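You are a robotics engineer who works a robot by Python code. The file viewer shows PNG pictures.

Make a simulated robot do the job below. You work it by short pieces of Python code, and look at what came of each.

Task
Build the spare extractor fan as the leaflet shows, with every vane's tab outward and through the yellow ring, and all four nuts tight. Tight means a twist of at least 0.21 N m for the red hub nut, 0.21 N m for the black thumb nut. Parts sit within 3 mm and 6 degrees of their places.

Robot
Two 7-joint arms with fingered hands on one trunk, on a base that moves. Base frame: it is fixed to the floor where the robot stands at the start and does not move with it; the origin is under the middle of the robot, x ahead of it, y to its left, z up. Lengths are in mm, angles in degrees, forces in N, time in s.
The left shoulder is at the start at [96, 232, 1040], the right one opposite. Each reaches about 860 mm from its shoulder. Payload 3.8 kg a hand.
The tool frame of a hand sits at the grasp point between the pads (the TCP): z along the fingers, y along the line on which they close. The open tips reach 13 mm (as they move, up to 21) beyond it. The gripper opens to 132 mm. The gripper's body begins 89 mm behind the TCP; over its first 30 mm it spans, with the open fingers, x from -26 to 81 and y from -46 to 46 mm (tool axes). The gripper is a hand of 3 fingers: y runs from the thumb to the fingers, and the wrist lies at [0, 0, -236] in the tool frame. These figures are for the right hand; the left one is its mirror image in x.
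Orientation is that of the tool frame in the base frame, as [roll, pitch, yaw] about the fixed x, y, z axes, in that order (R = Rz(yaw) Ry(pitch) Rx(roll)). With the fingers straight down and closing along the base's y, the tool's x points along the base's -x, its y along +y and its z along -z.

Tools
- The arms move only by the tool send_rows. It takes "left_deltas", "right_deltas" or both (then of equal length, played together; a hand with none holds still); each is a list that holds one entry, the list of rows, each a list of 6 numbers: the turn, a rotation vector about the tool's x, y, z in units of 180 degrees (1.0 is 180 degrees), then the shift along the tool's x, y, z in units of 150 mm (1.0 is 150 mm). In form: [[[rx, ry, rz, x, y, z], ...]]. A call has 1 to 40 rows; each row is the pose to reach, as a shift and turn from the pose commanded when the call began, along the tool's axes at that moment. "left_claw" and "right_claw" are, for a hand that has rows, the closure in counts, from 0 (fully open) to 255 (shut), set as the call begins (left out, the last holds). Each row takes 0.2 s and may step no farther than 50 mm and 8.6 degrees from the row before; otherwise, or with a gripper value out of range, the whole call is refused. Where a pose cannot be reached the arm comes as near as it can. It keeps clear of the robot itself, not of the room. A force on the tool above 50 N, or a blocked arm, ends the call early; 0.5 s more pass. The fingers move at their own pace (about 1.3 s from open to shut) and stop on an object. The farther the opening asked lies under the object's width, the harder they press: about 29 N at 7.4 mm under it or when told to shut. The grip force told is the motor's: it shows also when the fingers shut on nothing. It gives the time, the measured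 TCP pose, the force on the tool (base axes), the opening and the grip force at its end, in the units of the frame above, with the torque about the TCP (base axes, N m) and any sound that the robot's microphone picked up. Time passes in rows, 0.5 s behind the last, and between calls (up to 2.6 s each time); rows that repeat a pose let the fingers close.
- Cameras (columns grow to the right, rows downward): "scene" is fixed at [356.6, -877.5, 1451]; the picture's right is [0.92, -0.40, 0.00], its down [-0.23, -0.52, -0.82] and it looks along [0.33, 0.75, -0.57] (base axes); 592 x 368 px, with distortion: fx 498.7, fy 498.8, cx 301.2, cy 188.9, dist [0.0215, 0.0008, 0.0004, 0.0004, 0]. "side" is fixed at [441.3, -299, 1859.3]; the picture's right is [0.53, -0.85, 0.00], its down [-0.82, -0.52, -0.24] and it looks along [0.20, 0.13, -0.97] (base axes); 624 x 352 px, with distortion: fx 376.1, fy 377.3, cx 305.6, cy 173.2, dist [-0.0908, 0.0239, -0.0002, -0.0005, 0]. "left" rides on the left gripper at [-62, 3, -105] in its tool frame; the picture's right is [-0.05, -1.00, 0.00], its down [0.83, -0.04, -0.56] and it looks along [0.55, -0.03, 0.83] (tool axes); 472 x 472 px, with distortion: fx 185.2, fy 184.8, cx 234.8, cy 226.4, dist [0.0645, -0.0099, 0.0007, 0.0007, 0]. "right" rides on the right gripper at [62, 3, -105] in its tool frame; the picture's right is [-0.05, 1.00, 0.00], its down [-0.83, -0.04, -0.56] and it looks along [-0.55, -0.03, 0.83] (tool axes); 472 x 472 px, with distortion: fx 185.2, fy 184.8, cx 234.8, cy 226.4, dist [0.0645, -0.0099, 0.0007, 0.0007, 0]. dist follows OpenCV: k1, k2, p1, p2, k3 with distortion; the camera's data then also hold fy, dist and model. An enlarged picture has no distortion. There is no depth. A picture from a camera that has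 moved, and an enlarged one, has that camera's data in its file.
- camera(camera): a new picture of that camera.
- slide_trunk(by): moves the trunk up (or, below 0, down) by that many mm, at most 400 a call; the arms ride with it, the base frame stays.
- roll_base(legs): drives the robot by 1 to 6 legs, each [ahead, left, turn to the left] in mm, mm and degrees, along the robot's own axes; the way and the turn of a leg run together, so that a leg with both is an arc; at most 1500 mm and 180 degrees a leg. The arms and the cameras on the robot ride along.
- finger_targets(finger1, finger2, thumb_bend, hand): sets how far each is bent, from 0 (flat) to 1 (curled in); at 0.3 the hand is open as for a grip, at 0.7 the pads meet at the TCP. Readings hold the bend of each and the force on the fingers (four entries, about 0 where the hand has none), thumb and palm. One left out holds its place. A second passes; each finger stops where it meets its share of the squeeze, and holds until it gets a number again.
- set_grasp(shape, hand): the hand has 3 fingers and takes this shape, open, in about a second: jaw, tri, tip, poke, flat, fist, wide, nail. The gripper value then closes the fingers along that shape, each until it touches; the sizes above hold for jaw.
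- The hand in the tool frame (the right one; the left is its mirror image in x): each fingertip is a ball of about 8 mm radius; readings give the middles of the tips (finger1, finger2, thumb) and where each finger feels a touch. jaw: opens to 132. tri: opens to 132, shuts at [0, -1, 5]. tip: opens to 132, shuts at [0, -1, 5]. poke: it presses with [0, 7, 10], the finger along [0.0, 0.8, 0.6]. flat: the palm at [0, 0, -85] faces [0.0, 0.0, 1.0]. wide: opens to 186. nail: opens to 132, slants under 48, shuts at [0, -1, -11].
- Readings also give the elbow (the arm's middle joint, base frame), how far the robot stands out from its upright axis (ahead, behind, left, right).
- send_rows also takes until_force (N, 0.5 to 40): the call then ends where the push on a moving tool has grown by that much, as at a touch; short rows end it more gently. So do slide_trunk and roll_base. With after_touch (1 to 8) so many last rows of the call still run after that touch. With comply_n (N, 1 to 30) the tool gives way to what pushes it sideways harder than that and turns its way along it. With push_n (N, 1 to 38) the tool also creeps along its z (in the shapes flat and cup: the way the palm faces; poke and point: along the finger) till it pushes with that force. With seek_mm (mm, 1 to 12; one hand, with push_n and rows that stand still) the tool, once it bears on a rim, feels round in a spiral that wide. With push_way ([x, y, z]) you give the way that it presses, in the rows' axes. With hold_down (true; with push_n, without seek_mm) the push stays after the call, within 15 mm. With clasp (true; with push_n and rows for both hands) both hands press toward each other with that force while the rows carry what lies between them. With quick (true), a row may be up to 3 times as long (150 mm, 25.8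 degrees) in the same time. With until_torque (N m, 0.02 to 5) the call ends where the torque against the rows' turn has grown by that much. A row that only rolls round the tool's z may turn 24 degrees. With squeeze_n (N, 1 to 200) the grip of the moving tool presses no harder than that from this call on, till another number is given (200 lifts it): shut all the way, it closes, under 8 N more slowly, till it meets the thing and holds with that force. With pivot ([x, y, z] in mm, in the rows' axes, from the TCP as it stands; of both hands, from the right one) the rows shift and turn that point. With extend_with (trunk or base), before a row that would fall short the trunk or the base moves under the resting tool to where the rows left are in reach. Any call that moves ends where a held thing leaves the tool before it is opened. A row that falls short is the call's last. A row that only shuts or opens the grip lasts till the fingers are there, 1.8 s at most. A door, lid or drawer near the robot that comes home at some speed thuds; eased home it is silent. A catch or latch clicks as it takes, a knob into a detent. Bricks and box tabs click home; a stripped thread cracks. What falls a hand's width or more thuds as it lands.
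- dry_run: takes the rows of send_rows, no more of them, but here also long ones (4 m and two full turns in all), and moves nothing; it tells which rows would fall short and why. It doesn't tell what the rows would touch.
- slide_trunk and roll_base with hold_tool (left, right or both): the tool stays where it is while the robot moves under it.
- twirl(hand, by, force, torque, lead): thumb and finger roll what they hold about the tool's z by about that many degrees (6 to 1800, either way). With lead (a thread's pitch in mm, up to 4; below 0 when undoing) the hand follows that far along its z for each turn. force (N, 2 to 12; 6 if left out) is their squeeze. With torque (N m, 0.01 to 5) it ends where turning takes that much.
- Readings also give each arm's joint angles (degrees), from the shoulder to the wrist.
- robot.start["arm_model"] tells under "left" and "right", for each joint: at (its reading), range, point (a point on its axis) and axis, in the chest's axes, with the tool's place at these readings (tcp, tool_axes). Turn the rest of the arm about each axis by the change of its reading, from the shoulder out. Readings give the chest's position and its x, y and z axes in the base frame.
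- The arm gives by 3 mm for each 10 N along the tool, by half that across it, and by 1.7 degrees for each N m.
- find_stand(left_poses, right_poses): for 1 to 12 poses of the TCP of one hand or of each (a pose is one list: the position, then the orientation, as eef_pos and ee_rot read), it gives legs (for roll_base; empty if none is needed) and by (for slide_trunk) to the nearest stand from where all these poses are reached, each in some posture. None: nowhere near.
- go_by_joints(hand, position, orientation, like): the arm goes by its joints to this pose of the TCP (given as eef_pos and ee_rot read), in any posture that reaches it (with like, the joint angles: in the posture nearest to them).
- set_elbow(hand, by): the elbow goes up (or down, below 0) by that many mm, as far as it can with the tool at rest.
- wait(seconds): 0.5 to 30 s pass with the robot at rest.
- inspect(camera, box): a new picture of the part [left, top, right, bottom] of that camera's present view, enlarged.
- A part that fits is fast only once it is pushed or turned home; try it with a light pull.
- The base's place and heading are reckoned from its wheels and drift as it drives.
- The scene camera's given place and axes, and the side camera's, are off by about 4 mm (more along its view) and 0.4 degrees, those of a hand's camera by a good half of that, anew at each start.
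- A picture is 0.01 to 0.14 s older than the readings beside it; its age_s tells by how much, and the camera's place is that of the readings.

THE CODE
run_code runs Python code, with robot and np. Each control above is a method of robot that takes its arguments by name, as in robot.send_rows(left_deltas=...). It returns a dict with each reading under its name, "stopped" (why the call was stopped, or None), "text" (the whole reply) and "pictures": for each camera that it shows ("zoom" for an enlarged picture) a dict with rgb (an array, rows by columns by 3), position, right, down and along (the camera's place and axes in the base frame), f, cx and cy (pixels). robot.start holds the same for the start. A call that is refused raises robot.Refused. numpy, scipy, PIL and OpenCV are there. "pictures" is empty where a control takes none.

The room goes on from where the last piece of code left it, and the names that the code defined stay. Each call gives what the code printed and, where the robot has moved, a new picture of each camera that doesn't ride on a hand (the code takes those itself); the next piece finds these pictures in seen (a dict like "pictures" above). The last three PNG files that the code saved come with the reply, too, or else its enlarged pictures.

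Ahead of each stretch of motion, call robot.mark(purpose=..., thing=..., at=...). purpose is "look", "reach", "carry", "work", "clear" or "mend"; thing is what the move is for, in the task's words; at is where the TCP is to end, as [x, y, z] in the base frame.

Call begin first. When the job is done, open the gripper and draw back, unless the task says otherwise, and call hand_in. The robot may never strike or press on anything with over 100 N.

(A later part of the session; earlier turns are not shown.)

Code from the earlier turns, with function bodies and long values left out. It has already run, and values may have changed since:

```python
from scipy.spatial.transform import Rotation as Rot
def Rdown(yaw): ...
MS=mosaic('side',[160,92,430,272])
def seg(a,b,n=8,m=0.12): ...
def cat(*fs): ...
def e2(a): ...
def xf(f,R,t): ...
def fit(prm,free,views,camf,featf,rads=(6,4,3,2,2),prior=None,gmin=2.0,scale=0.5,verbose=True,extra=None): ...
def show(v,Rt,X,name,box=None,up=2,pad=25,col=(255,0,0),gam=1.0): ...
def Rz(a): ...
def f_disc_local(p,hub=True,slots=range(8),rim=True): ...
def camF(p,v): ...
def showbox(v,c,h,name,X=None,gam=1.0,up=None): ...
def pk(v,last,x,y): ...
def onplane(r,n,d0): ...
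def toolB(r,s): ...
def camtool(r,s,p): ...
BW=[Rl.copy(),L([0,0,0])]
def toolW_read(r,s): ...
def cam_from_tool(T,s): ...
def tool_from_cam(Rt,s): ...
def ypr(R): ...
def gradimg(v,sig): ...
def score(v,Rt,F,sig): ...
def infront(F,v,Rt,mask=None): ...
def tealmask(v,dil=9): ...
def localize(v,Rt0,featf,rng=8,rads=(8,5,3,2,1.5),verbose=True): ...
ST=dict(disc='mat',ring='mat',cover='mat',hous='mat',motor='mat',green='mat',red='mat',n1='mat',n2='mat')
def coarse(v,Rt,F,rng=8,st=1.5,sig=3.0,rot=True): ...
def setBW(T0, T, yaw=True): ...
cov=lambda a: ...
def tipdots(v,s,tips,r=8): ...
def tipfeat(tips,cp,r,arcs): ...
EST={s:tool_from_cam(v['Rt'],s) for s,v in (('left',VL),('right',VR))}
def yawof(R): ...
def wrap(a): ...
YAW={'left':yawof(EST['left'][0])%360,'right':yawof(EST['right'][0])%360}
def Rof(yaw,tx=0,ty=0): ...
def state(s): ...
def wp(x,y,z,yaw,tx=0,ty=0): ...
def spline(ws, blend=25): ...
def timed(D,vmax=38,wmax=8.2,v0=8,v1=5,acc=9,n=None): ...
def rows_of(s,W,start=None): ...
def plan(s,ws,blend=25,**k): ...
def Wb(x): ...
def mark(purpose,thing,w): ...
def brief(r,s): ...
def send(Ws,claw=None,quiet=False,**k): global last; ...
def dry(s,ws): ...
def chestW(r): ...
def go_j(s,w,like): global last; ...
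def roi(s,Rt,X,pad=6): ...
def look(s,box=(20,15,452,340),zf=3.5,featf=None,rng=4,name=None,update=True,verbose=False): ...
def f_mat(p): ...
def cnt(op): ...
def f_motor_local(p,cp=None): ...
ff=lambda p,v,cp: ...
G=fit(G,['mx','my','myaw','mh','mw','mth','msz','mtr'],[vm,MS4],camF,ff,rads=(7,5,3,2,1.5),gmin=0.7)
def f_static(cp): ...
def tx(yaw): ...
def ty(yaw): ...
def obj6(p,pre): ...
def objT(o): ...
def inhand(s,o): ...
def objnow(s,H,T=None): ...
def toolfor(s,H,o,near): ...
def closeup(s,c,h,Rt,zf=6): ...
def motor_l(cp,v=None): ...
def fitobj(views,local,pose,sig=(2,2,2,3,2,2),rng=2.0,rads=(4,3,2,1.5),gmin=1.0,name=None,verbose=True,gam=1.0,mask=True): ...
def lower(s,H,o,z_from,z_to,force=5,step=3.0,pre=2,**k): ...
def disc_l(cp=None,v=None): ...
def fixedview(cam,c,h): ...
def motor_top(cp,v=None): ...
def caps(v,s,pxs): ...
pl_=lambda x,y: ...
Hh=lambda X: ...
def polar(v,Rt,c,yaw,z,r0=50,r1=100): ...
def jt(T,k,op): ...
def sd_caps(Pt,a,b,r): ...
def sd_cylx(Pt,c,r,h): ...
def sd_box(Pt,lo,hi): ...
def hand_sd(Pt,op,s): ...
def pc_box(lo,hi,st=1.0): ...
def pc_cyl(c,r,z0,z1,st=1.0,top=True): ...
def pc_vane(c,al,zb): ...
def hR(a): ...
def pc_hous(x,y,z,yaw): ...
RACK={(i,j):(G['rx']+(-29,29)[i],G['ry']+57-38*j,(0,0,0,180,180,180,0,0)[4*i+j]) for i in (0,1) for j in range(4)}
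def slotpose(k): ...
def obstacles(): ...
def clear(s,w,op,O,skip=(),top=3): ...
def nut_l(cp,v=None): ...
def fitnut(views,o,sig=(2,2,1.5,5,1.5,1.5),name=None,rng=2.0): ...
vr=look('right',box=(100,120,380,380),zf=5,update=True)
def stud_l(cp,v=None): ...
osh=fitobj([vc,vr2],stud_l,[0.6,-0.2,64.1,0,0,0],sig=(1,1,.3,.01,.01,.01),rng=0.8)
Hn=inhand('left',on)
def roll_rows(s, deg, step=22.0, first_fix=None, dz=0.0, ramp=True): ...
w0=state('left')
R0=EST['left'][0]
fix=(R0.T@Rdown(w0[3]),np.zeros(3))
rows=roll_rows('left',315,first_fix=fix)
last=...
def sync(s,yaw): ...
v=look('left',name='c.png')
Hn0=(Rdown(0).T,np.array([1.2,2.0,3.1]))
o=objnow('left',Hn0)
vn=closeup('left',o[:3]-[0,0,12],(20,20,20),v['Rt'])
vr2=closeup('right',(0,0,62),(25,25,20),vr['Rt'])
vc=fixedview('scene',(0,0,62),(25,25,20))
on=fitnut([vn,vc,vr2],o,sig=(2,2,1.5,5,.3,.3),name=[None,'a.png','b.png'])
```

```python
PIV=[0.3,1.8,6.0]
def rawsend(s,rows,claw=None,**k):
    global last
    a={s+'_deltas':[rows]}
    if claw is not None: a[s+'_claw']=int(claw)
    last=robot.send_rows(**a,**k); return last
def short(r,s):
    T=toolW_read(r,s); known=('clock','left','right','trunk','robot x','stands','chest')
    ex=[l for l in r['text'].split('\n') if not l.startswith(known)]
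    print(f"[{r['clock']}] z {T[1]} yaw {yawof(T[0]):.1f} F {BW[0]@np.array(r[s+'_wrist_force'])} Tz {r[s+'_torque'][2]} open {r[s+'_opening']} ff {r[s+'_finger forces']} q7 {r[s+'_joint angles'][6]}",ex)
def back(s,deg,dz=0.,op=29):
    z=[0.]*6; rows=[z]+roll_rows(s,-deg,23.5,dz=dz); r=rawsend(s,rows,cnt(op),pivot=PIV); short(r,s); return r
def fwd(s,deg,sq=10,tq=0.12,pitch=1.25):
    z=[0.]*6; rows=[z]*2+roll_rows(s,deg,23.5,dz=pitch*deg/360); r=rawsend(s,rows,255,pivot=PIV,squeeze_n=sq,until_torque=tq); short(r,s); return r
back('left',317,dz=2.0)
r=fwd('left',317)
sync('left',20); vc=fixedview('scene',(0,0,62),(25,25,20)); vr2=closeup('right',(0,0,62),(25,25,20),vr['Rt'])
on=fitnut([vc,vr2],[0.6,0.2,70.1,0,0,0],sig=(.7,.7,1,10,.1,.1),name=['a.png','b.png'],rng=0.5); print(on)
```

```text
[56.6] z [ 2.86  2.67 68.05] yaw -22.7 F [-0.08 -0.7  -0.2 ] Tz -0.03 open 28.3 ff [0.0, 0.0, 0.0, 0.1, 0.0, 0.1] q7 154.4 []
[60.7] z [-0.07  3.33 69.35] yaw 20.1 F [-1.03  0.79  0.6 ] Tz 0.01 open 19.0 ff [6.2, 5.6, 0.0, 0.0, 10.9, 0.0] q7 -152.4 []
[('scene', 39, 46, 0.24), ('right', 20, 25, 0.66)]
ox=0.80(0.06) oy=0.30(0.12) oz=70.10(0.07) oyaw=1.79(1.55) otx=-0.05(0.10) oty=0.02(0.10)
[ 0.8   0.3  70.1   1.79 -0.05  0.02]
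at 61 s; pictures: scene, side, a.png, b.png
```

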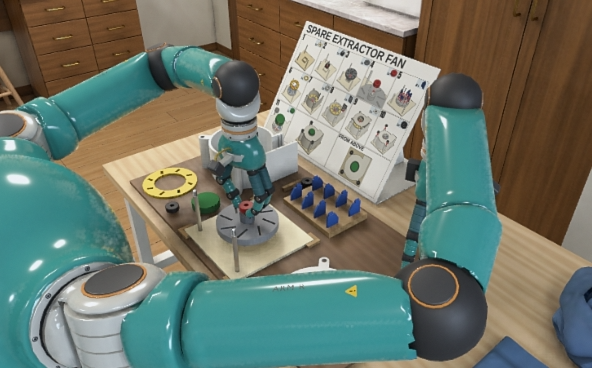

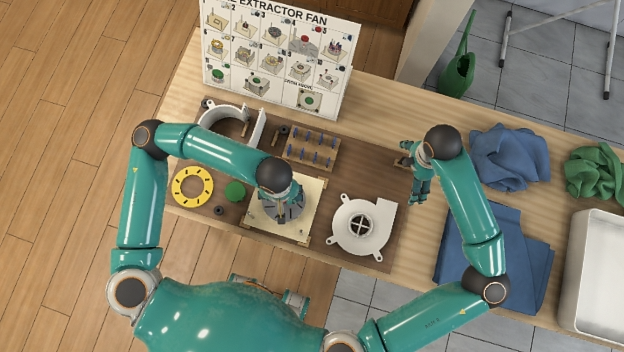

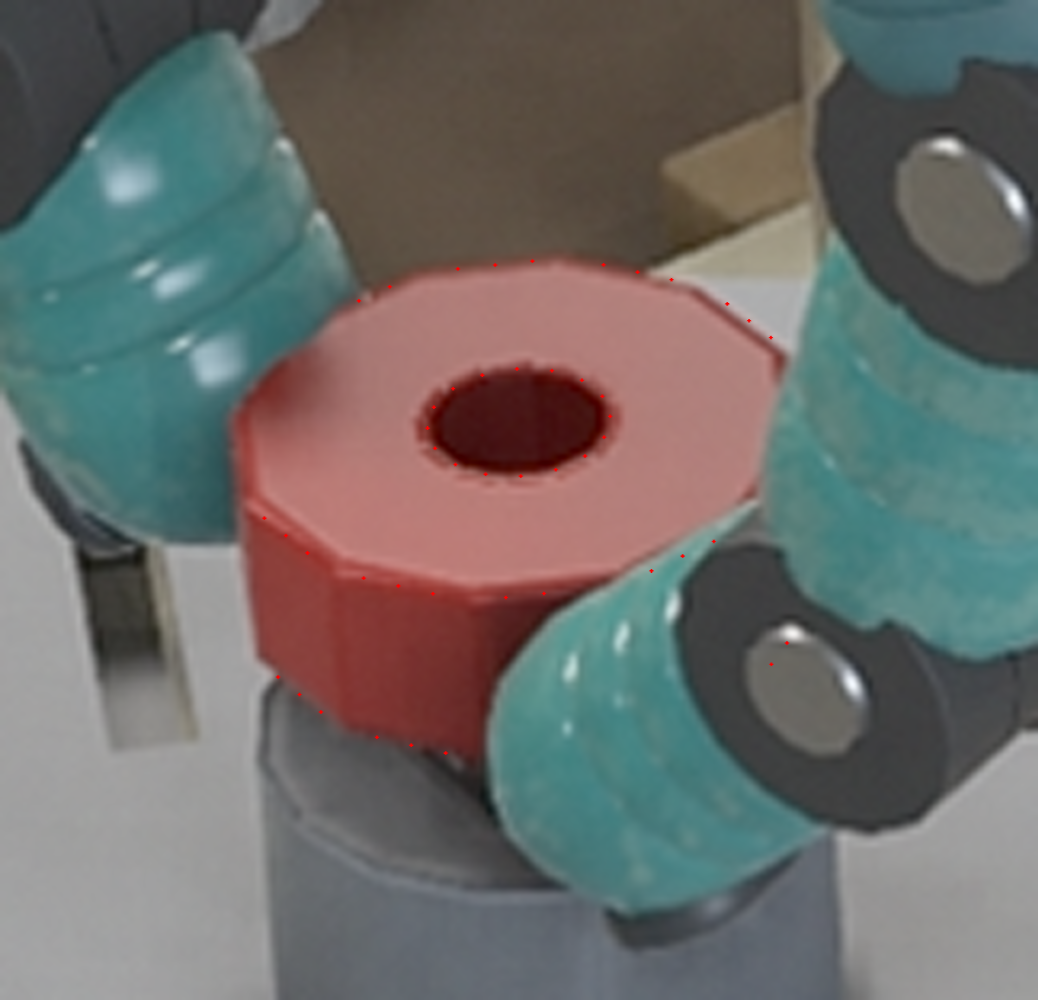

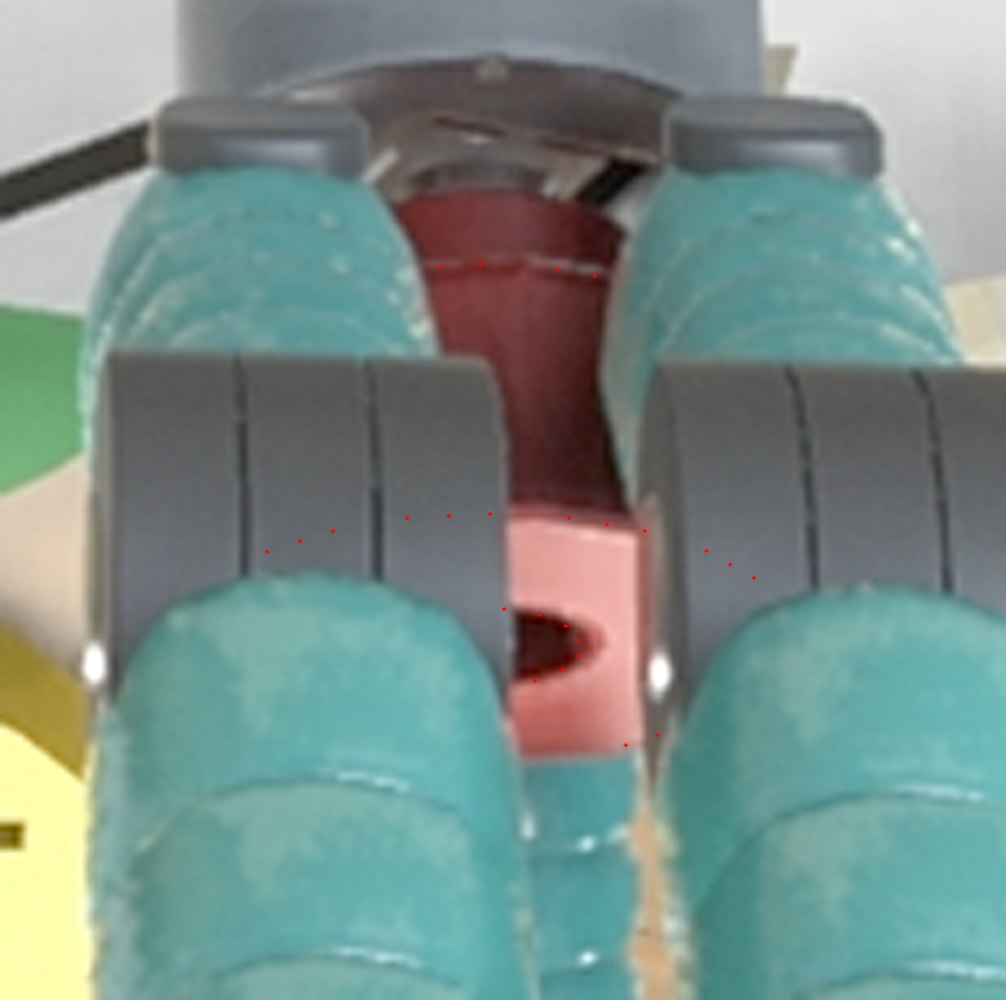

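```python
def nutz(c,z0,views,name=None):
    o=fitnut(views,[c[0],c[1],z0,0,0,0],sig=(.7,.7,1,10,.1,.1),name=name,rng=0.5); return o
for i in range(2):
    back('left',317,dz=-0.3 if i==0 else 0); r=fwd('left',317)
    if r['stopped']: break
sync('left',20); vc=fixedview('scene',(0,0,62),(25,25,20)); vr2=closeup('right',(0,0,62),(25,25,20),vr['Rt'])
on=nutz((0.6,0.2),67.9,[vc,vr2],['a.png','b.png']); print(on)
```

```text
[65.2] z [ 1.56  2.07 68.85] yaw -22.7 F [-0.02  0.73  1.5 ] Tz 0.0 open 26.7 ff [0.0, 0.0, 0.1, 0.0, 0.1, 0.0] q7 154.6 []
[69.7] z [-0.02  1.56 67.55] yaw 20.0 F [-0.41  0.42 -0.5 ] Tz 0.01 open 18.6 ff [5.4, 5.0, 0.1, 0.0, 10.3, 0.0] q7 -152.4 []
[73.9] z [ 1.35  2.03 68.15] yaw -22.8 F [0.27 0.24 0.3 ] Tz 0.02 open 27.6 ff [0.0, 0.0, 0.0, 0.0, 0.0, 0.0] q7 154.6 []
[78.0] z [ 1.    1.5  65.95] yaw 20.1 F [-1.5  0.6 -0.2] Tz 0.08 open 19.5 ff [5.6, 5.3, 0.1, 0.1, 9.8, 0.0] q7 -152.3 []
[('scene', 40, 44, 0.16), ('right', 21, 25, 0.63)]
ox=1.14(0.05) oy=0.71(0.11) oz=68.04(0.06) oyaw=4.81(1.52) otx=-0.01(0.09) oty=0.03(0.09)
[ 1.14  0.71 68.04  4.81 -0.01  0.03]
at 78 s; pictures: scene, side, a.png, b.png
```

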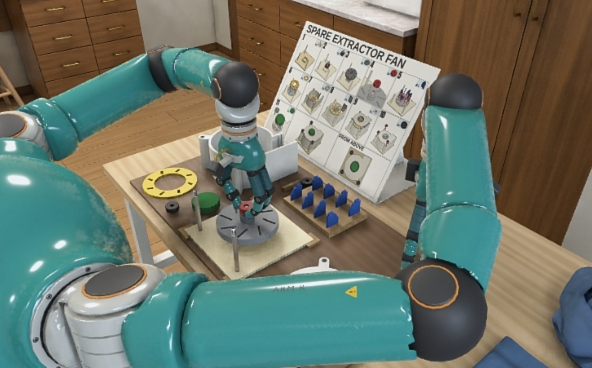

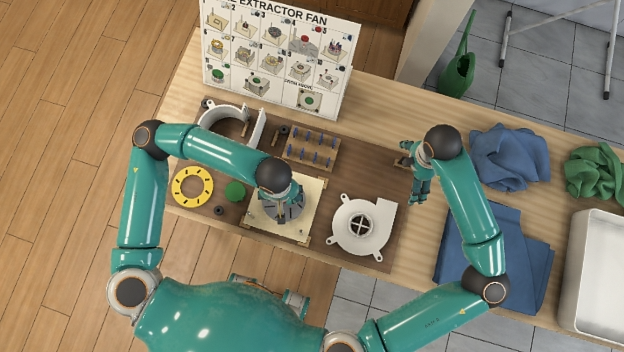

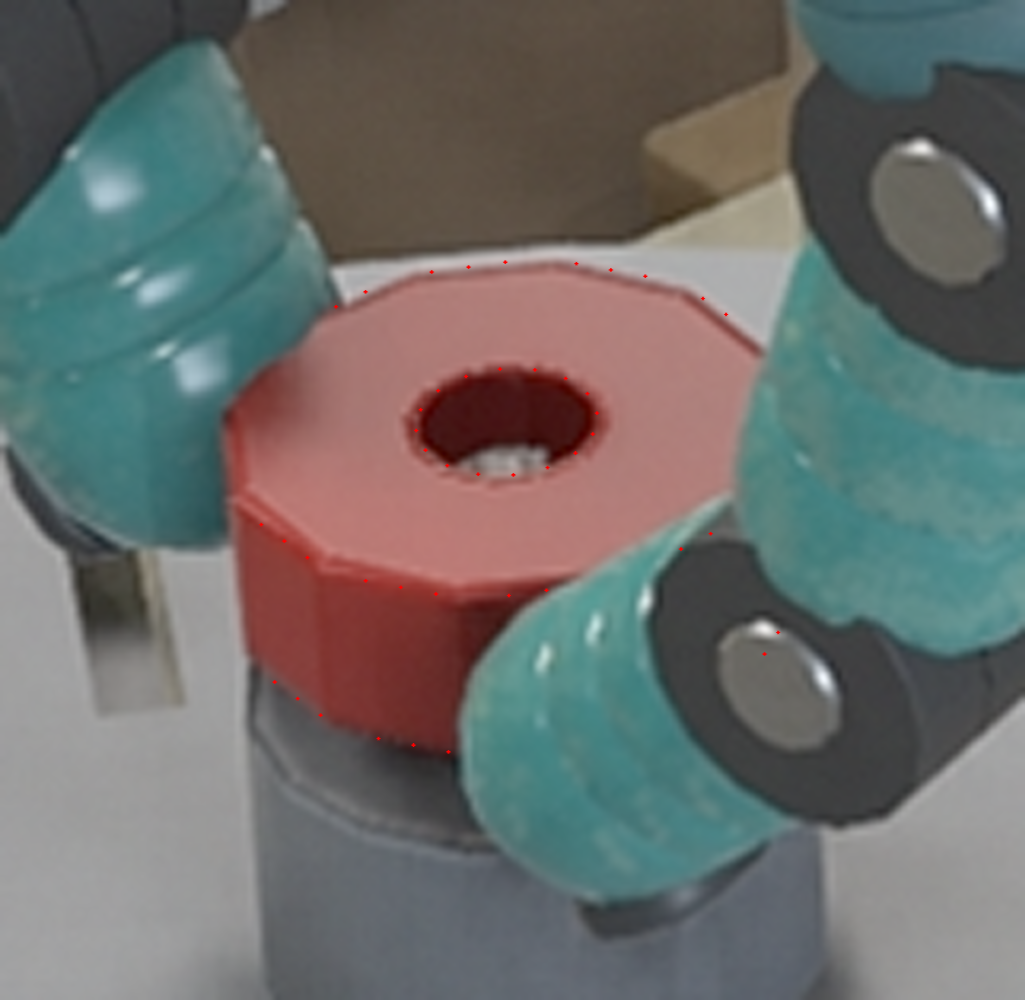

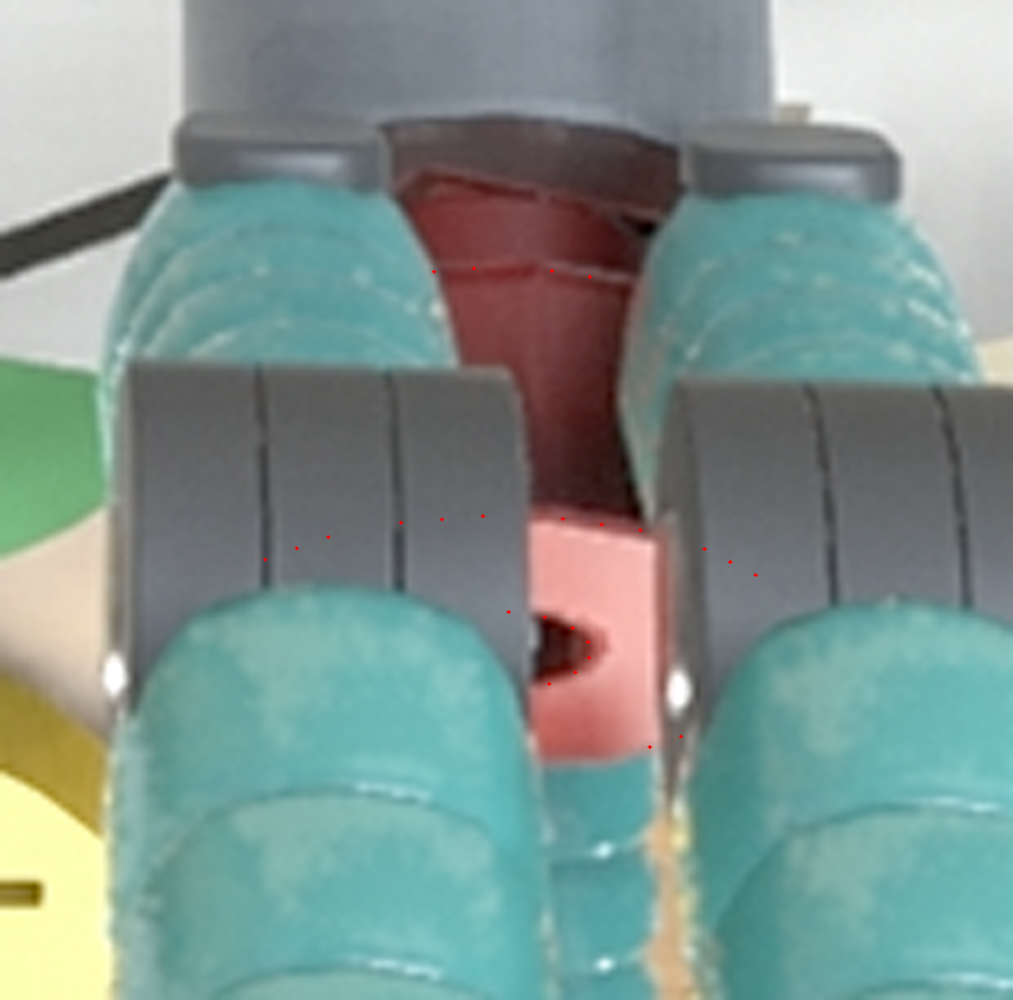

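```python
back('left',317,dz=-0.3)
z=[0.]*6; rows=[z]*2+roll_rows('left',317,12,dz=1.1); r=rawsend('left',rows,255,pivot=PIV,squeeze_n=20,until_torque=0.13); short(r,'left')
```

```text
[82.3] z [ 1.19  3.   66.65] yaw -22.5 F [-1.06  0.28  0.4 ] Tz 0.05 open 27.2 ff [0.1, 0.0, 0.0, 0.1, 0.1, 0.1] q7 154.8 []
[87.7] z [ 0.01 -0.31 65.55] yaw 104.2 F [-0.71 -0.33  0.  ] Tz 0.02 open 19.0 ff [10.1, 10.3, 0.1, 0.1, 19.2, 0.0] q7 -69.1 ['stopped in row 24 (left hand): the torque grew by the amount asked; the commanded pose is now the measured one']
at 88 s; pictures: scene, side
```

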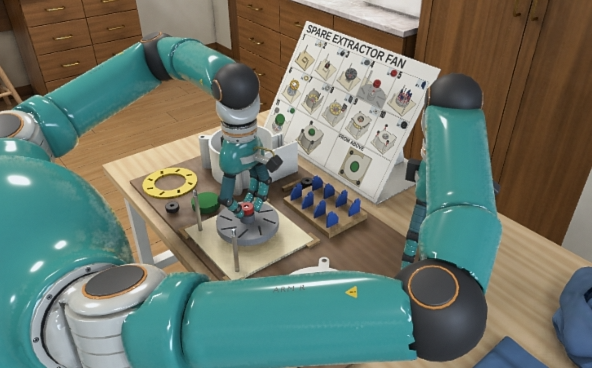

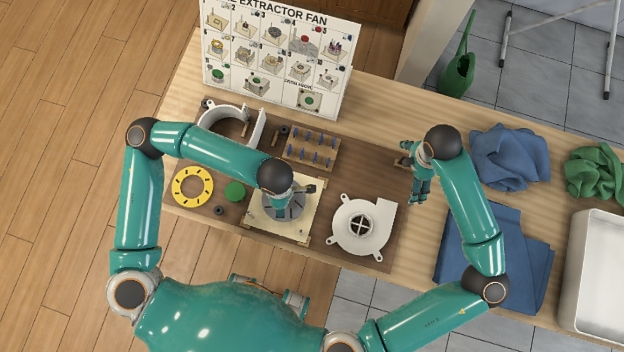

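```python
rows=roll_rows('left',75,2.5,dz=0.25,ramp=False); r=rawsend('left',rows,255,pivot=PIV,squeeze_n=26,until_torque=0.30); short(r,'left'); print(r['left_torque'])
sync('left',yawof(toolW_read(r,'left')[0]))
vc=fixedview('scene',(0,0,55),(60,60,25)); vr2=closeup('right',(0,0,55),(60,60,25),vr['Rt'])
on=nutz((0.6,0.2),67.1,[vc,vr2],['a.png','b.png']); print(on)
```

```text
[90.4] z [-0.64  1.93 65.95] yaw 90.2 F [0.27 0.24 0.1 ] Tz 0.3 open 19.0 ff [12.7, 13.9, 0.0, 0.0, 24.8, 0.0] q7 -82.8 ['stopped in row 7 (left hand): the torque grew by the amount asked; the commanded pose is now the measured one']
[-0.01, -0.05, 0.3]
[('scene', 40, 49, 0.26), ('right', 42, 45, 0.29)]
ox=0.65(0.05) oy=0.43(0.07) oz=67.10(0.04) oyaw=2.76(1.79) otx=-0.05(0.09) oty=-0.00(0.10)
[ 0.65  0.43 67.1   2.76 -0.05 -0.  ]
at 90 s; pictures: scene, side, a.png, b.png
```

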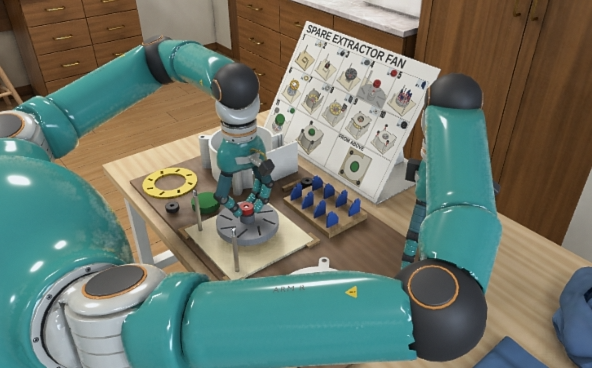

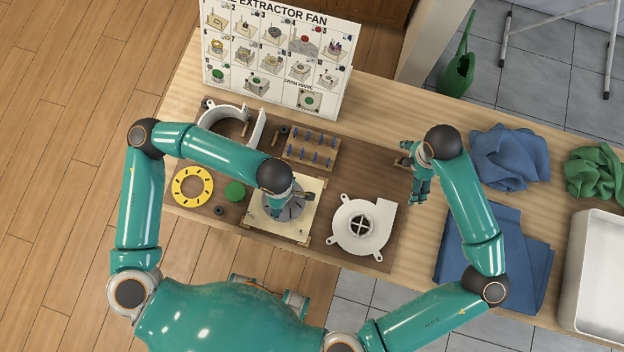

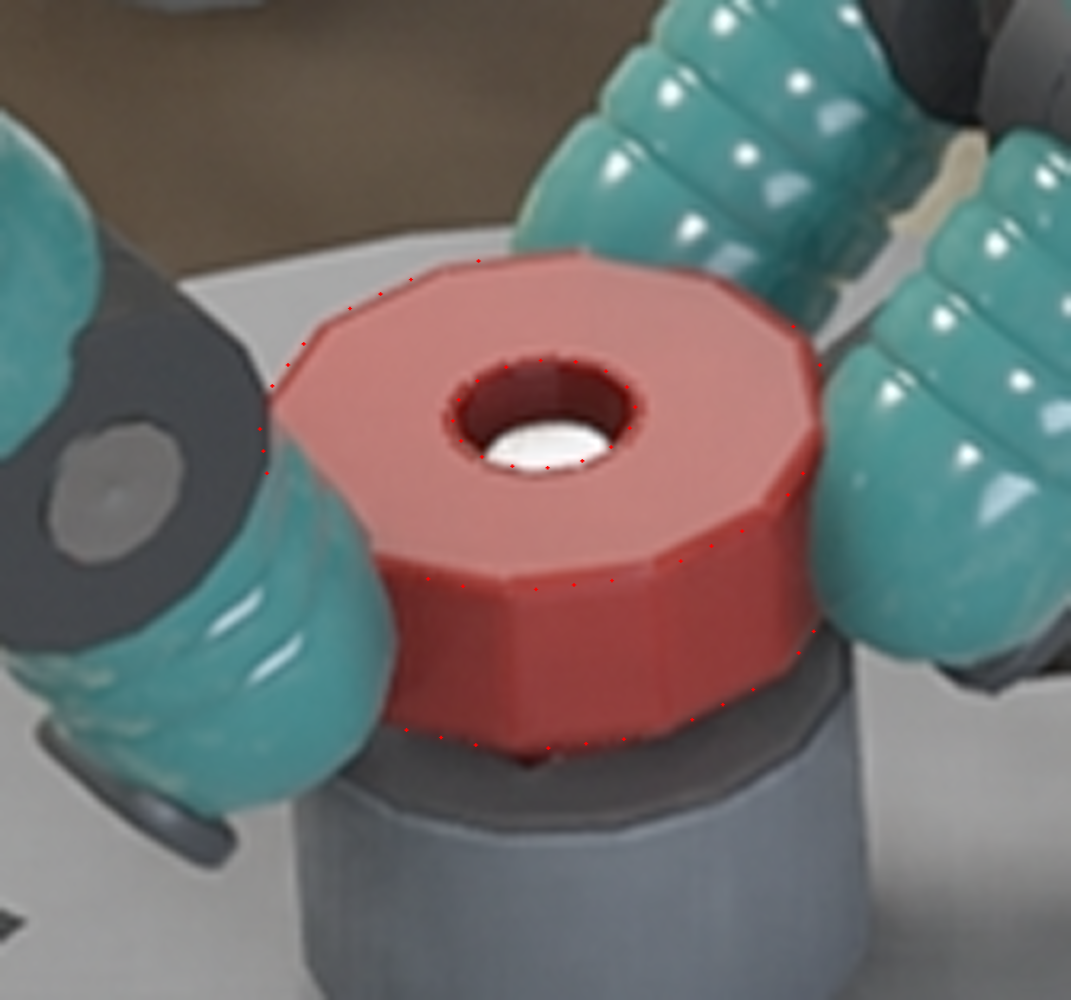

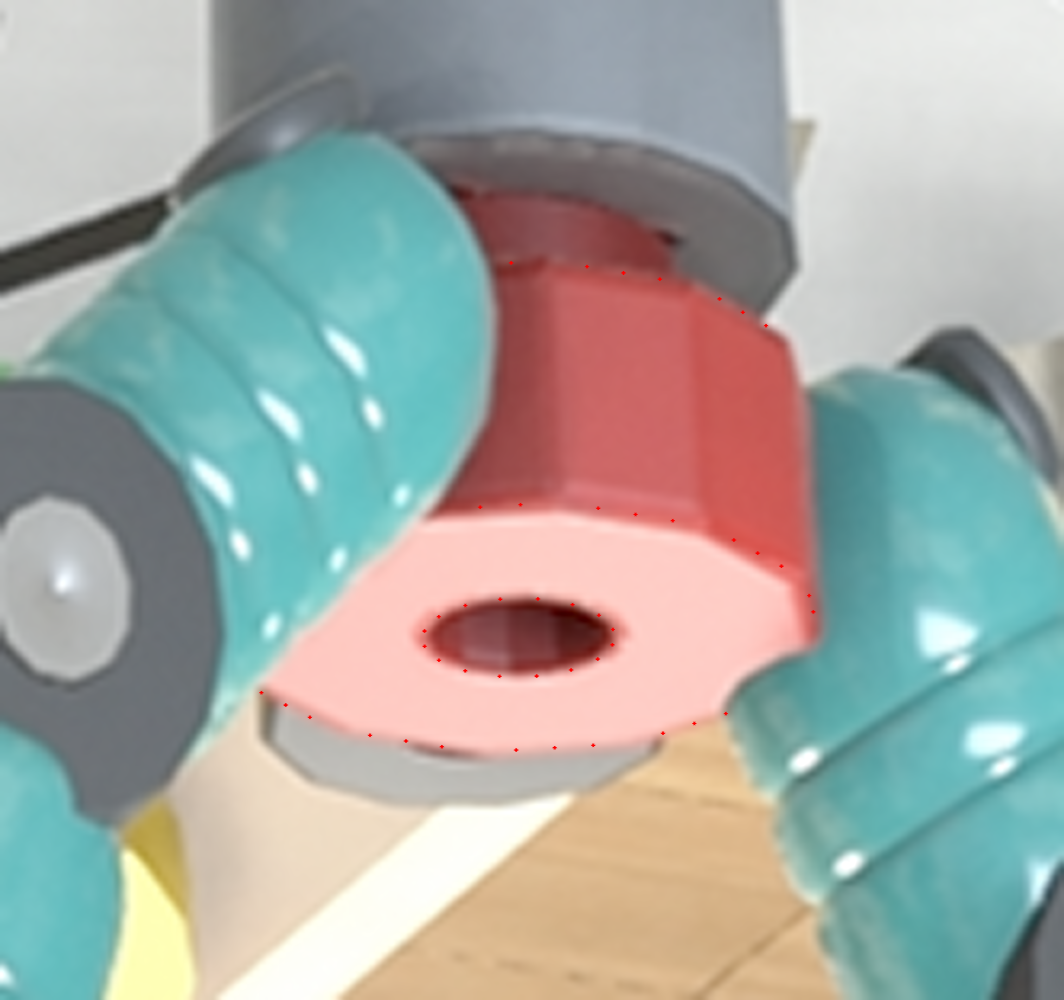

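```python
from scipy.spatial import ConvexHull
def convex(pts):
    pts=np.array(pts,float); h=ConvexHull(pts); eq=[]
    for e in h.equations:
        if not any(np.allclose(e,q,atol=1e-6) for q in eq): eq.append(e)
    eq=np.array(eq); on=np.abs(pts@eq[:,:3].T+eq[:,3])<1e-5; E=[]
    for i in range(len(eq)):
        for j in range(i):
            k=np.where(on[:,i]&on[:,j])[0]
            if len(k)>=2:
                d=np.linalg.norm(pts[k][:,None]-pts[k][None],axis=2); a,b=np.unravel_index(d.argmax(),d.shape); E.append((pts[k[a]],pts[k[b]],i,j))
    return dict(eq=eq,E=E)
def hidden(X,cp,solid,eps=0.05):
    d=cp-X; N=solid['eq'][:,:3]; a=X@N.T+solid['eq'][:,3]+eps; b=d@N.T
    with np.errstate(divide='ignore',invalid='ignore'): t=-a/b
    t0=np.where(b<0,t,-np.inf).max(1); t1=np.where(b>0,t,np.inf).min(1); return (np.maximum(t0,0)<np.minimum(t1,1))
def solid_edges(solids,cp,st=1.3,hmin=-99,graze=0.04):
    fs=[]
    for S in solids:
        for a,b,i,j in S['E']:
            u=(cp-(a+b)/2); u/=np.linalg.norm(u); fi,fj=S['eq'][i,:3]@u,S['eq'][j,:3]@u
            if max(fi,fj)<graze: continue
            ln=np.linalg.norm(b-a)
            if ln<1.1: continue
            fs.append(seg(a,b,max(1,int(ln/st)),min(0.5,0.8/ln)))
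    X,T=cat(*fs); ok=X[:,2]>hmin
    for S in solids: ok&=~hidden(X,cp,S)
    return X[ok],T[ok]
VP=dict(hb=-11.,cs=0.8,cn=0.8,ch=2.,hs=27.5,hi=13.3,si=-4.2,t0=0.45,t1=11.0,ht=30.1,u0=2.0,u1=9.7,un=0.6,hT=34.6,w=14.,t=2.)
def vane_solids(p):
    b=[(s_,n,h) for n in(-p['t'],p['t']) for s_,h in((-p['w'],p['hb']+p['ch']),(p['w'],p['hb']+p['ch']),(p['w'],p['hs']),(p['si'],p['hs']),(-p['w'],p['hi']))]
    b+=[(a*(p['w']-p['cs']),c*(p['t']-p['cn']),p['hb']) for a in(-1,1) for c in(-1,1)]
    t=[(s_,n,h) for s_ in(p['t0'],p['t1']) for n in(-p['t'],p['t']) for h in(p['hs']-1,p['ht'])]+[(s_,n,p['hT']) for s_ in(p['u0'],p['u1']) for n in(-p['un'],p['un'])]
    return [convex(b),convex(t)]
VS=vane_solids(VP)
def vane_l(hmin): return lambda cp,v=None: solid_edges(VS,cp,hmin=hmin)
ST['red']='on'; G.update(redx=on[0],redy=on[1],redz=on[2])
v=look('left',verbose=False)
HG=17.0; S0V=1.2
def vane_grip(c,al,psi,zb): 
    p=np.array([c[0],c[1],0])+S0V*e2(al)+0.4*ty(psi); return wp(p[0],p[1],zb+HG+4.7,psi)
g=vane_grip(RACK[0,0][:2],0,180,7.4); O=obstacles(); print(clear('left',g,10,O,skip=('rv00',)))
w0=state('left'); mark('reach','vane',g)
send({'left':np.vstack([[w0],plan('left',[np.r_[w0[:2],100,w0[3],0,0]],vmax=14,v0=5,v1=8)])},claw={'left':cnt(30)},quiet=True)
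send({'left':plan('left',[wp(g[0]-50,g[1]-22,104,150),np.r_[g[:2],85,180,0,0],np.r_[g[:2],62,180,0,0]],blend=[60,20],v0=10,v1=3)},claw={'left':cnt(10)})
v=look('left',name='a.png')
```

```text
left seen [-1.21 -0.28 66.26 90.22 -0.09  0.13] d_cmd [-0.56 -2.2   0.32  0.    0.01 -0.07] d_read [-0.56 -2.2   0.32] n=379 inl=0.61 sd=[0.01 0.02 0.01 0.06 0.03 0.04]
[(2.2, 'rv01', 'th_dip'), (7.0, 'rack', 'fb_tip'), (24.6, 'rv10', 'fb_tip')]
[95.7] left read [141.88  30.23  61.75] yaw 179.6 F [0.53 0.07 0.1 ] T [-0.02  0.01  0.02] open 9.9 grip 0.2 ff [0.0, 0.0, 0.0, 0.0, 0.0, 0.0] q [130.0, 45.5, -77.1, 84.7, -77.0, 94.5, -22.4] tips [[-12.1, 12.2, 5.5], [11.6, 11.9, 4.4], [0.1, -14.9, 3.8]] trunk 163.0 stopped None
   >> left joints allow a turn about the tool's z of: [150.0, -200.0]
left seen [141.65  30.07  61.88 179.51   0.13  -0.07] d_cmd [ 0.39 -0.15 -0.12 -0.49  0.13 -0.07] d_read [-0.23 -0.16  0.13] n=443 inl=0.48 sd=[0.01 0.01 0.01 0.05 0.03 0.05]
at 96 s; pictures: scene, side, a.png
```

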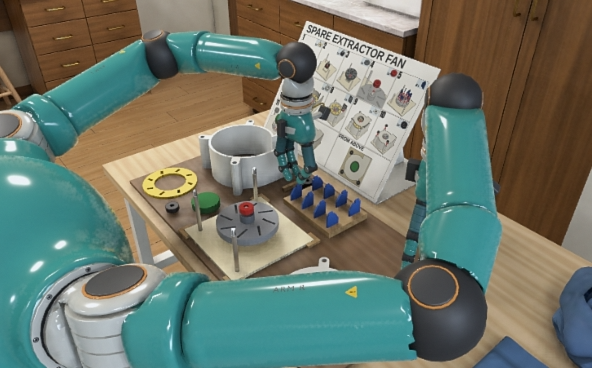

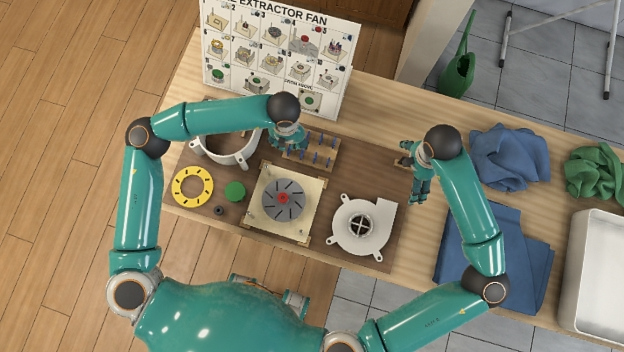

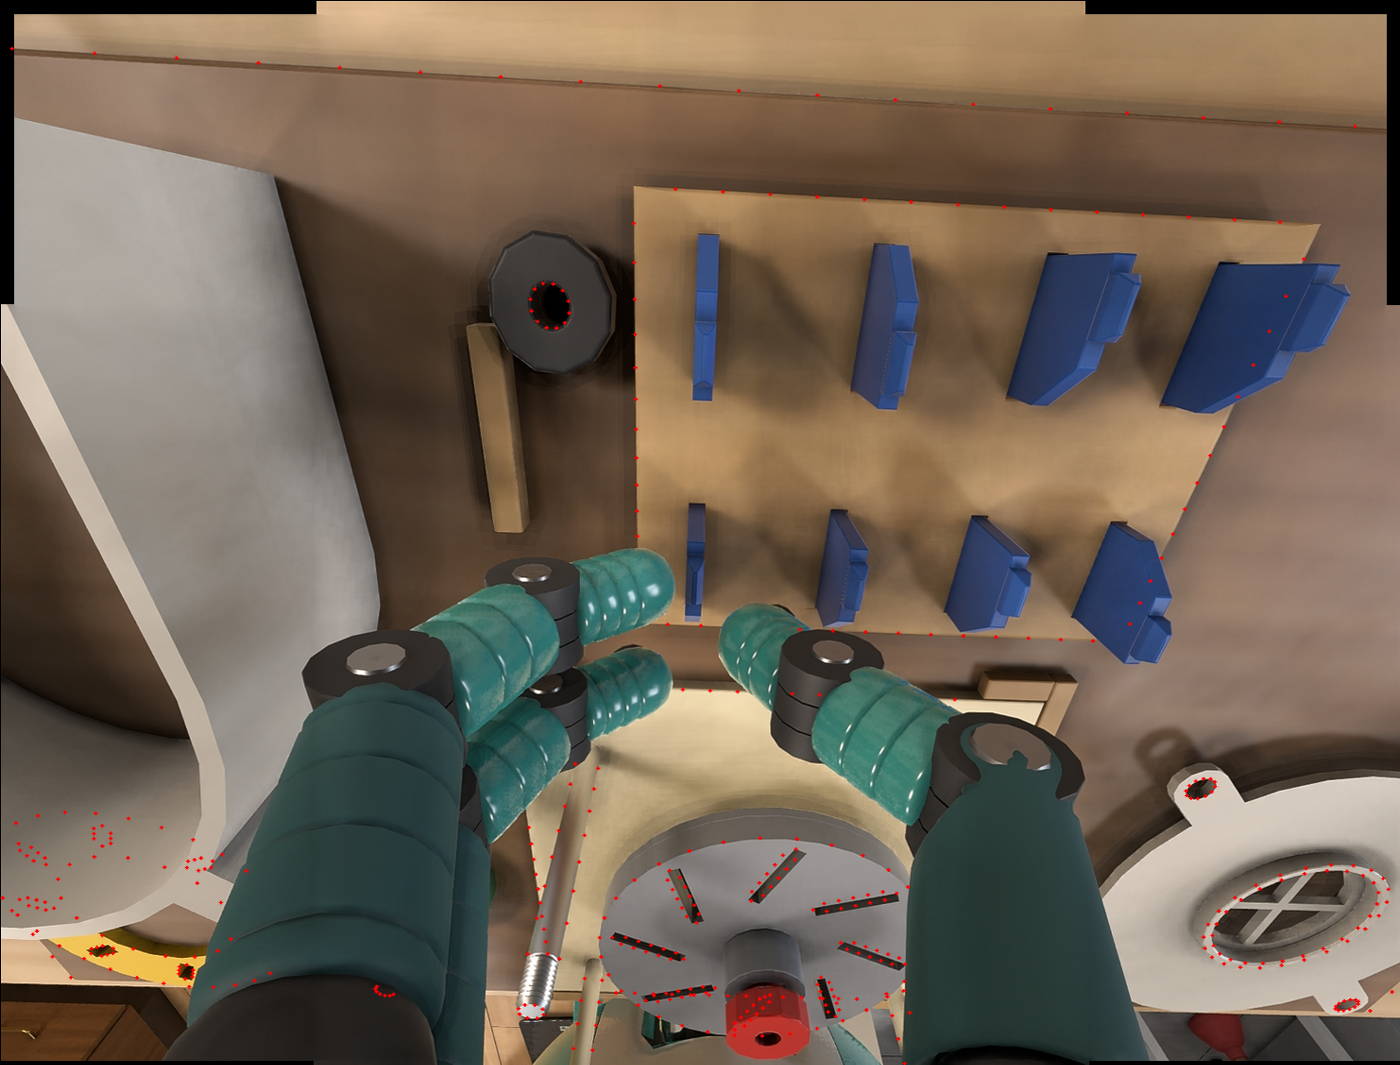

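```python
def disc_on(cp=None,v=None): return f_disc_local(G,hub=False)
def redo_disc(name=None):
    vr_=look('right',box=(100,120,380,380),zf=5)
    vs_=[fixedview('scene',(0,0,36),(62,62,3)),fixedview('side',(0,0,36),(62,62,3)),closeup('right',(0,0,36),(62,62,3),vr_['Rt'])]
    o=fitobj(vs_,disc_on,[G['dx'],G['dy'],G['dz'],G['dyaw'],0,0],sig=(1,1,.5,3,.5,.5),rng=0.8,name=name); G.update(dx=o[0],dy=o[1],dz=o[2],dyaw=o[3]); return o,vr_
G['dyaw']=-1.5
o,vr=redo_disc(['a.png'])
v=look('left')
vk=closeup('left',(169,-27,25),(46,62,18),v['Rt'],5); vck=fixedview('scene',(169,-27,25),(46,62,18)); vrk=closeup('right',(169,-27,25),(46,62,18),vr['Rt'])
VO={}
for k in sorted(RACK):
    x,y,al=RACK[k]; VO[k]=fitobj([vk,vck,MS],vane_l(0.5),[x,y,7.4,al,0,0],sig=(.5,.5,.3,1,1.5,1),rng=0.8,verbose=False,gmin=0.7); print(k,VO[k])
show(vk,vk['Rt'],np.concatenate([xf(vane_l(0.5)(objT(o_)[0].T@(vk['Rt'][1]-o_[:3])),*objT(o_))[0] for o_ in VO.values()]),'b.png',up=None,gam=0.7);
```

```text
right seen [ 149.97 -291.23  102.29  296.74    0.34   -0.05] d_cmd [-0.04 -0.02  0.12 -0.    0.04 -0.05] d_read [ 0.06 -0.14  0.04] n=521 inl=0.54 sd=[0.01 0.01 0.01 0.08 0.04 0.06]
[('scene', 123, 128, 0.23), ('side', 128, 128, 0.17), ('right', 121, 128, 0.28)]
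ox=0.67(0.02) oy=0.06(0.03) oz=36.16(0.02) oyaw=-1.48(0.03) otx=-0.02(0.03) oty=-0.05(0.03)
left seen [141.72  30.08  61.75 179.52   0.13  -0.05] d_cmd [ 0.07  0.   -0.13  0.    0.    0.03] d_read [-0.16 -0.16  0.01] n=444 inl=0.62 sd=[0.01 0.01 0.01 0.05 0.03 0.05]
(0, 0) [140.3   30.04   7.34   0.06   0.    -0.73]
(0, 1) [140.15  -7.95   7.31   0.4    0.1   -0.57]
(0, 2) [140.03 -46.02   7.33   0.39   0.01  -0.23]
(0, 3) [140.02 -84.08   7.15 180.22  -0.19   0.6 ]
(1, 0) [198.28  30.05   7.41 179.93   0.08   0.05]
(1, 1) [198.17  -8.01   7.43 179.99   0.     0.15]
(1, 2) [198.18 -46.03   7.45   0.37  -0.1   -0.17]
(1, 3) [198.27 -84.03   7.28   0.15   0.04  -0.9 ]
at 96 s; pictures: a.png, b.png
```

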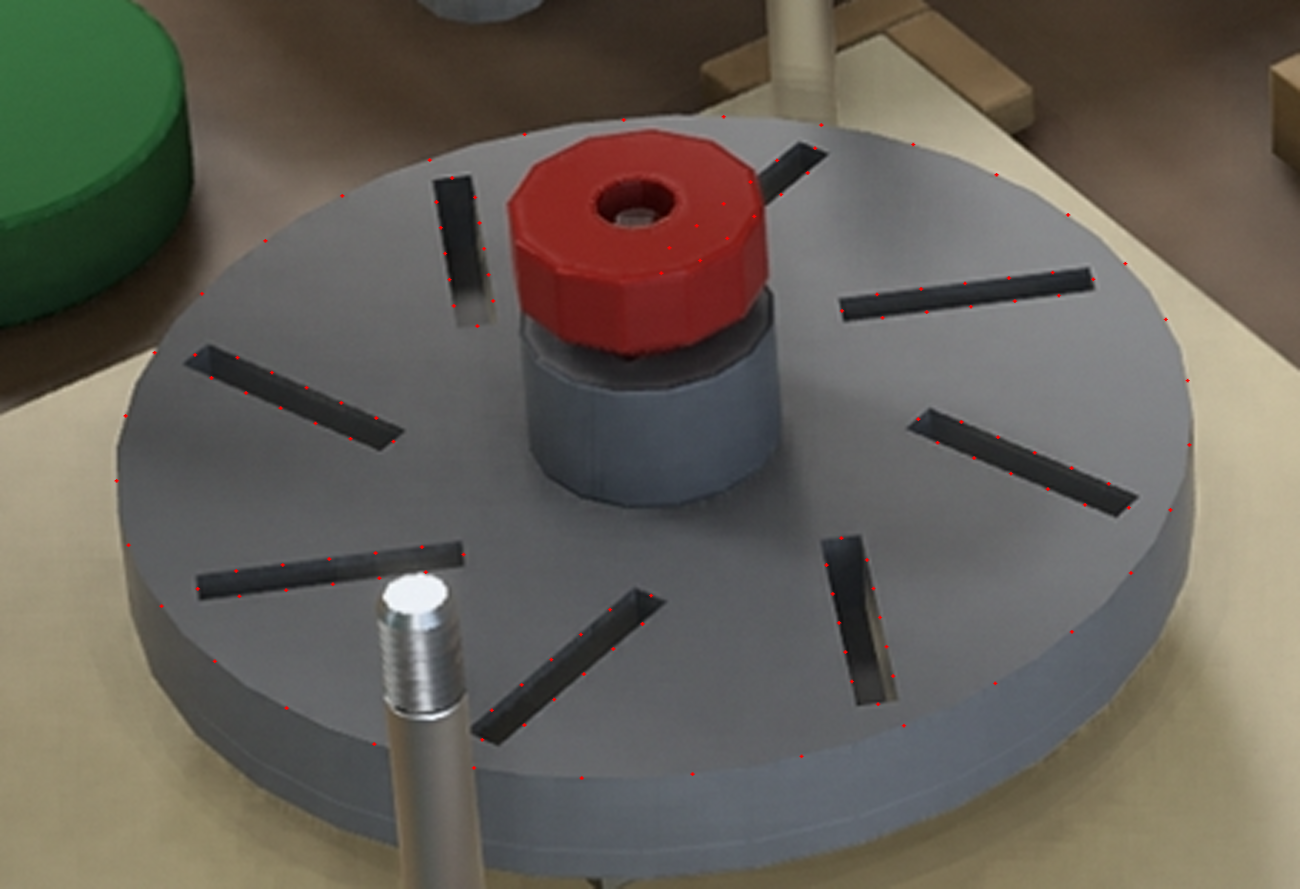

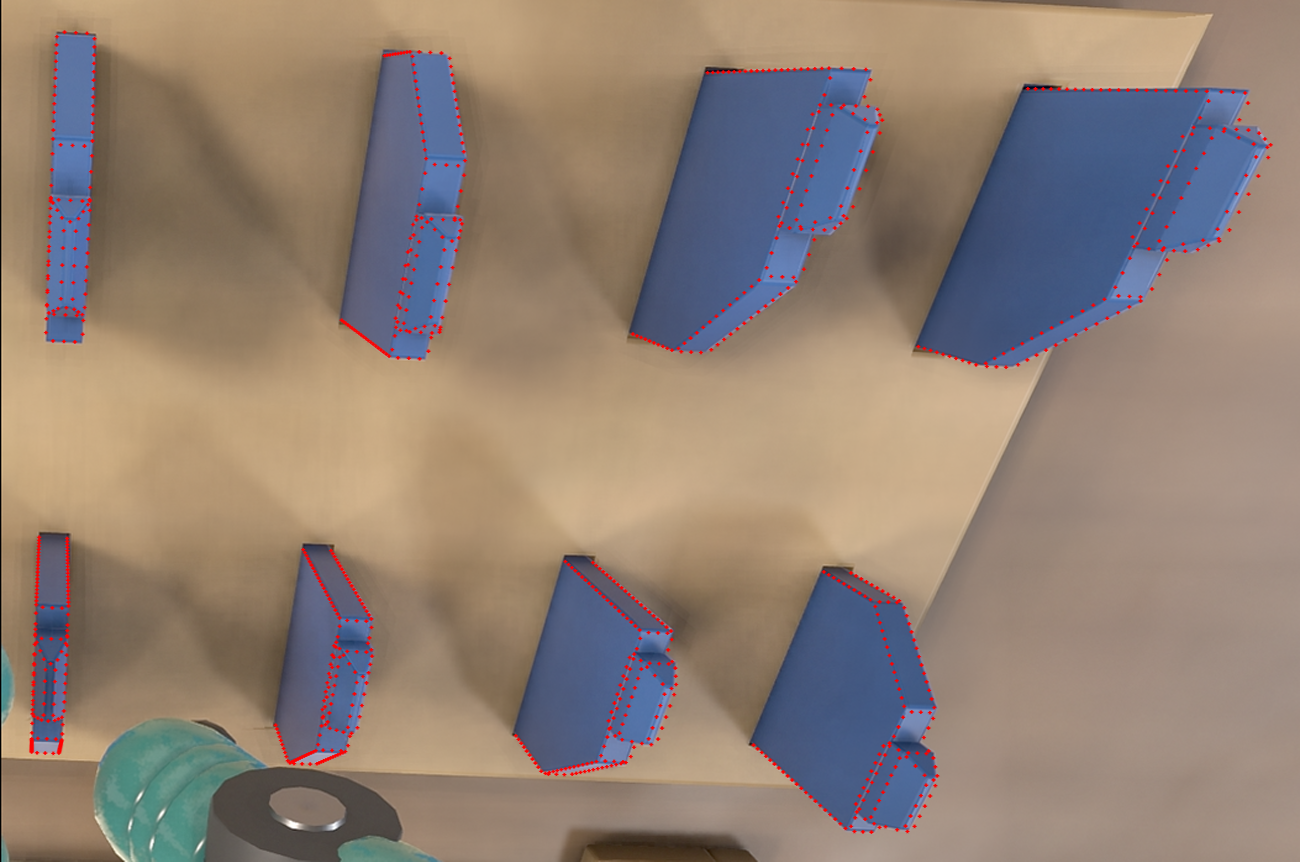

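```python
def vane_verts(p):
    b=[(s_,n,h) for n in(-p['t'],p['t']) for s_,h in((-p['w'],p['hb']+p['ch']),(p['w'],p['hb']+p['ch']),(p['w'],p['hs']),(p['si'],p['hs']),(-p['w'],p['hi']))]
    b+=[(a*(p['w']-p['cs']),c*(p['t']-p['cn']),p['hb']) for a in(-1,1) for c in(-1,1)]
    t=[(s_,n,h) for s_ in(p['t0'],p['t1']) for n in(-p['tt'],p['tt']) for h in(p['hs']-1,p['ht'])]+[(s_,n,p['hT']) for s_ in(p['u0'],p['u1']) for n in(-p['un'],p['un'])]
    return np.array(b+t,float),len(b)
def vane_solids(p): X,n=vane_verts(p); return [convex(X[:n]),convex(X[n:])]
def param_samples(p,X):
    Vv,n=vane_verts(p); out=[]; E=[]
    for S in vane_solids(p):
        for a,b,_,_ in S['E']: E.append((np.linalg.norm(Vv-a,axis=1).argmin(),np.linalg.norm(Vv-b,axis=1).argmin()))
    E=np.array(E); A,D=Vv[E[:,0]],Vv[E[:,1]]-Vv[E[:,0]]
    u=(((X[:,None]-A)*D).sum(2)/(D*D).sum(1)).clip(0,1); d=np.linalg.norm(X[:,None]-A-u[...,None]*D,axis=2); j=d.argmin(1)
    return E[j,0],E[j,1],u[np.arange(len(X)),j]
def fit_vane_shape(items,free,rads=(3,2,1.5)):
    # items: (view, pose, hmin)
    global VS
    SM={}
    for v,o_,hm in items:
        R,t=objT(o_); X,_=solid_edges(VS,R.T@(camF(None,v)[1]-t),hmin=hm); SM.setdefault(id(v),[]).append((param_samples(VP,X),R,t))
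    def F(p,v,cp):
        Vv,_=vane_verts(p); fs=[]
        for (i,j,u),R,t in SM[id(v)]:
            D=Vv[j]-Vv[i]; fs.append(xf((Vv[i]+u[:,None]*D,D/np.linalg.norm(D,axis=1)[:,None]),R,t))
        return cat(*fs)
    vs_=list({id(v):v for v,_,_ in items}.values())
    p=fit(VP,free,vs_,camF,F,rads=rads,gmin=0.8,prior={k:(VP[k],1.5) for k in free}); VP.update({k:p[k] for k in free}); VS=vane_solids(VP)
VP['tt']=1.95; VS=vane_solids(VP)
items=[(v_,[VO[k][0],VO[k][1],7.37,RACK[k][2],0,0],0.5) for v_ in (vk,vck) for k in RACK]
fit_vane_shape(items,['hs','hi','si','t0','t1','ht','u0','u1','un','hT','w','t','tt'])
for k in sorted(RACK):
    x,y,al=RACK[k]; VO[k]=fitobj([vk,vck,MS],vane_l(0.5),[x,y,7.4,al,0,0],sig=(.5,.5,.3,1,1.5,1),rng=0.8,verbose=False,gmin=0.7); print(k,VO[k])
```

```text
[('left', 982, 1036, 0.44), ('scene', 936, 1001, 0.23)]
hs=27.16(0.02) hi=13.29(0.03) si=-4.92(0.02) t0=0.03(0.02) t1=10.91(0.02) ht=30.01(0.02) u0=1.93(0.03) u1=9.53(0.02) un=0.59(0.01) hT=34.74(0.03) w=13.92(0.01) t=2.00(0.01) tt=2.00(0.01)
(0, 0) [140.31  30.05   7.45   0.06   0.02  -0.44]
(0, 1) [140.21  -7.89   7.37   0.4    0.15  -0.26]
(0, 2) [140.22 -45.85   7.32   0.4    0.29  -0.32]
(0, 3) [140.05 -84.08   7.33 180.37  -0.19   0.03]
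(1, 0) [198.22  29.99   7.43 179.97  -0.05  -0.17]
(1, 1) [198.15  -8.     7.44 179.94  -0.01  -0.09]
(1, 2) [198.21 -45.98   7.5    0.2    0.06  -0.03]
(1, 3) [198.15 -84.03   7.41  -0.01   0.07   0.13]
at 96 s; pictures: none, as the robot has not moved
```

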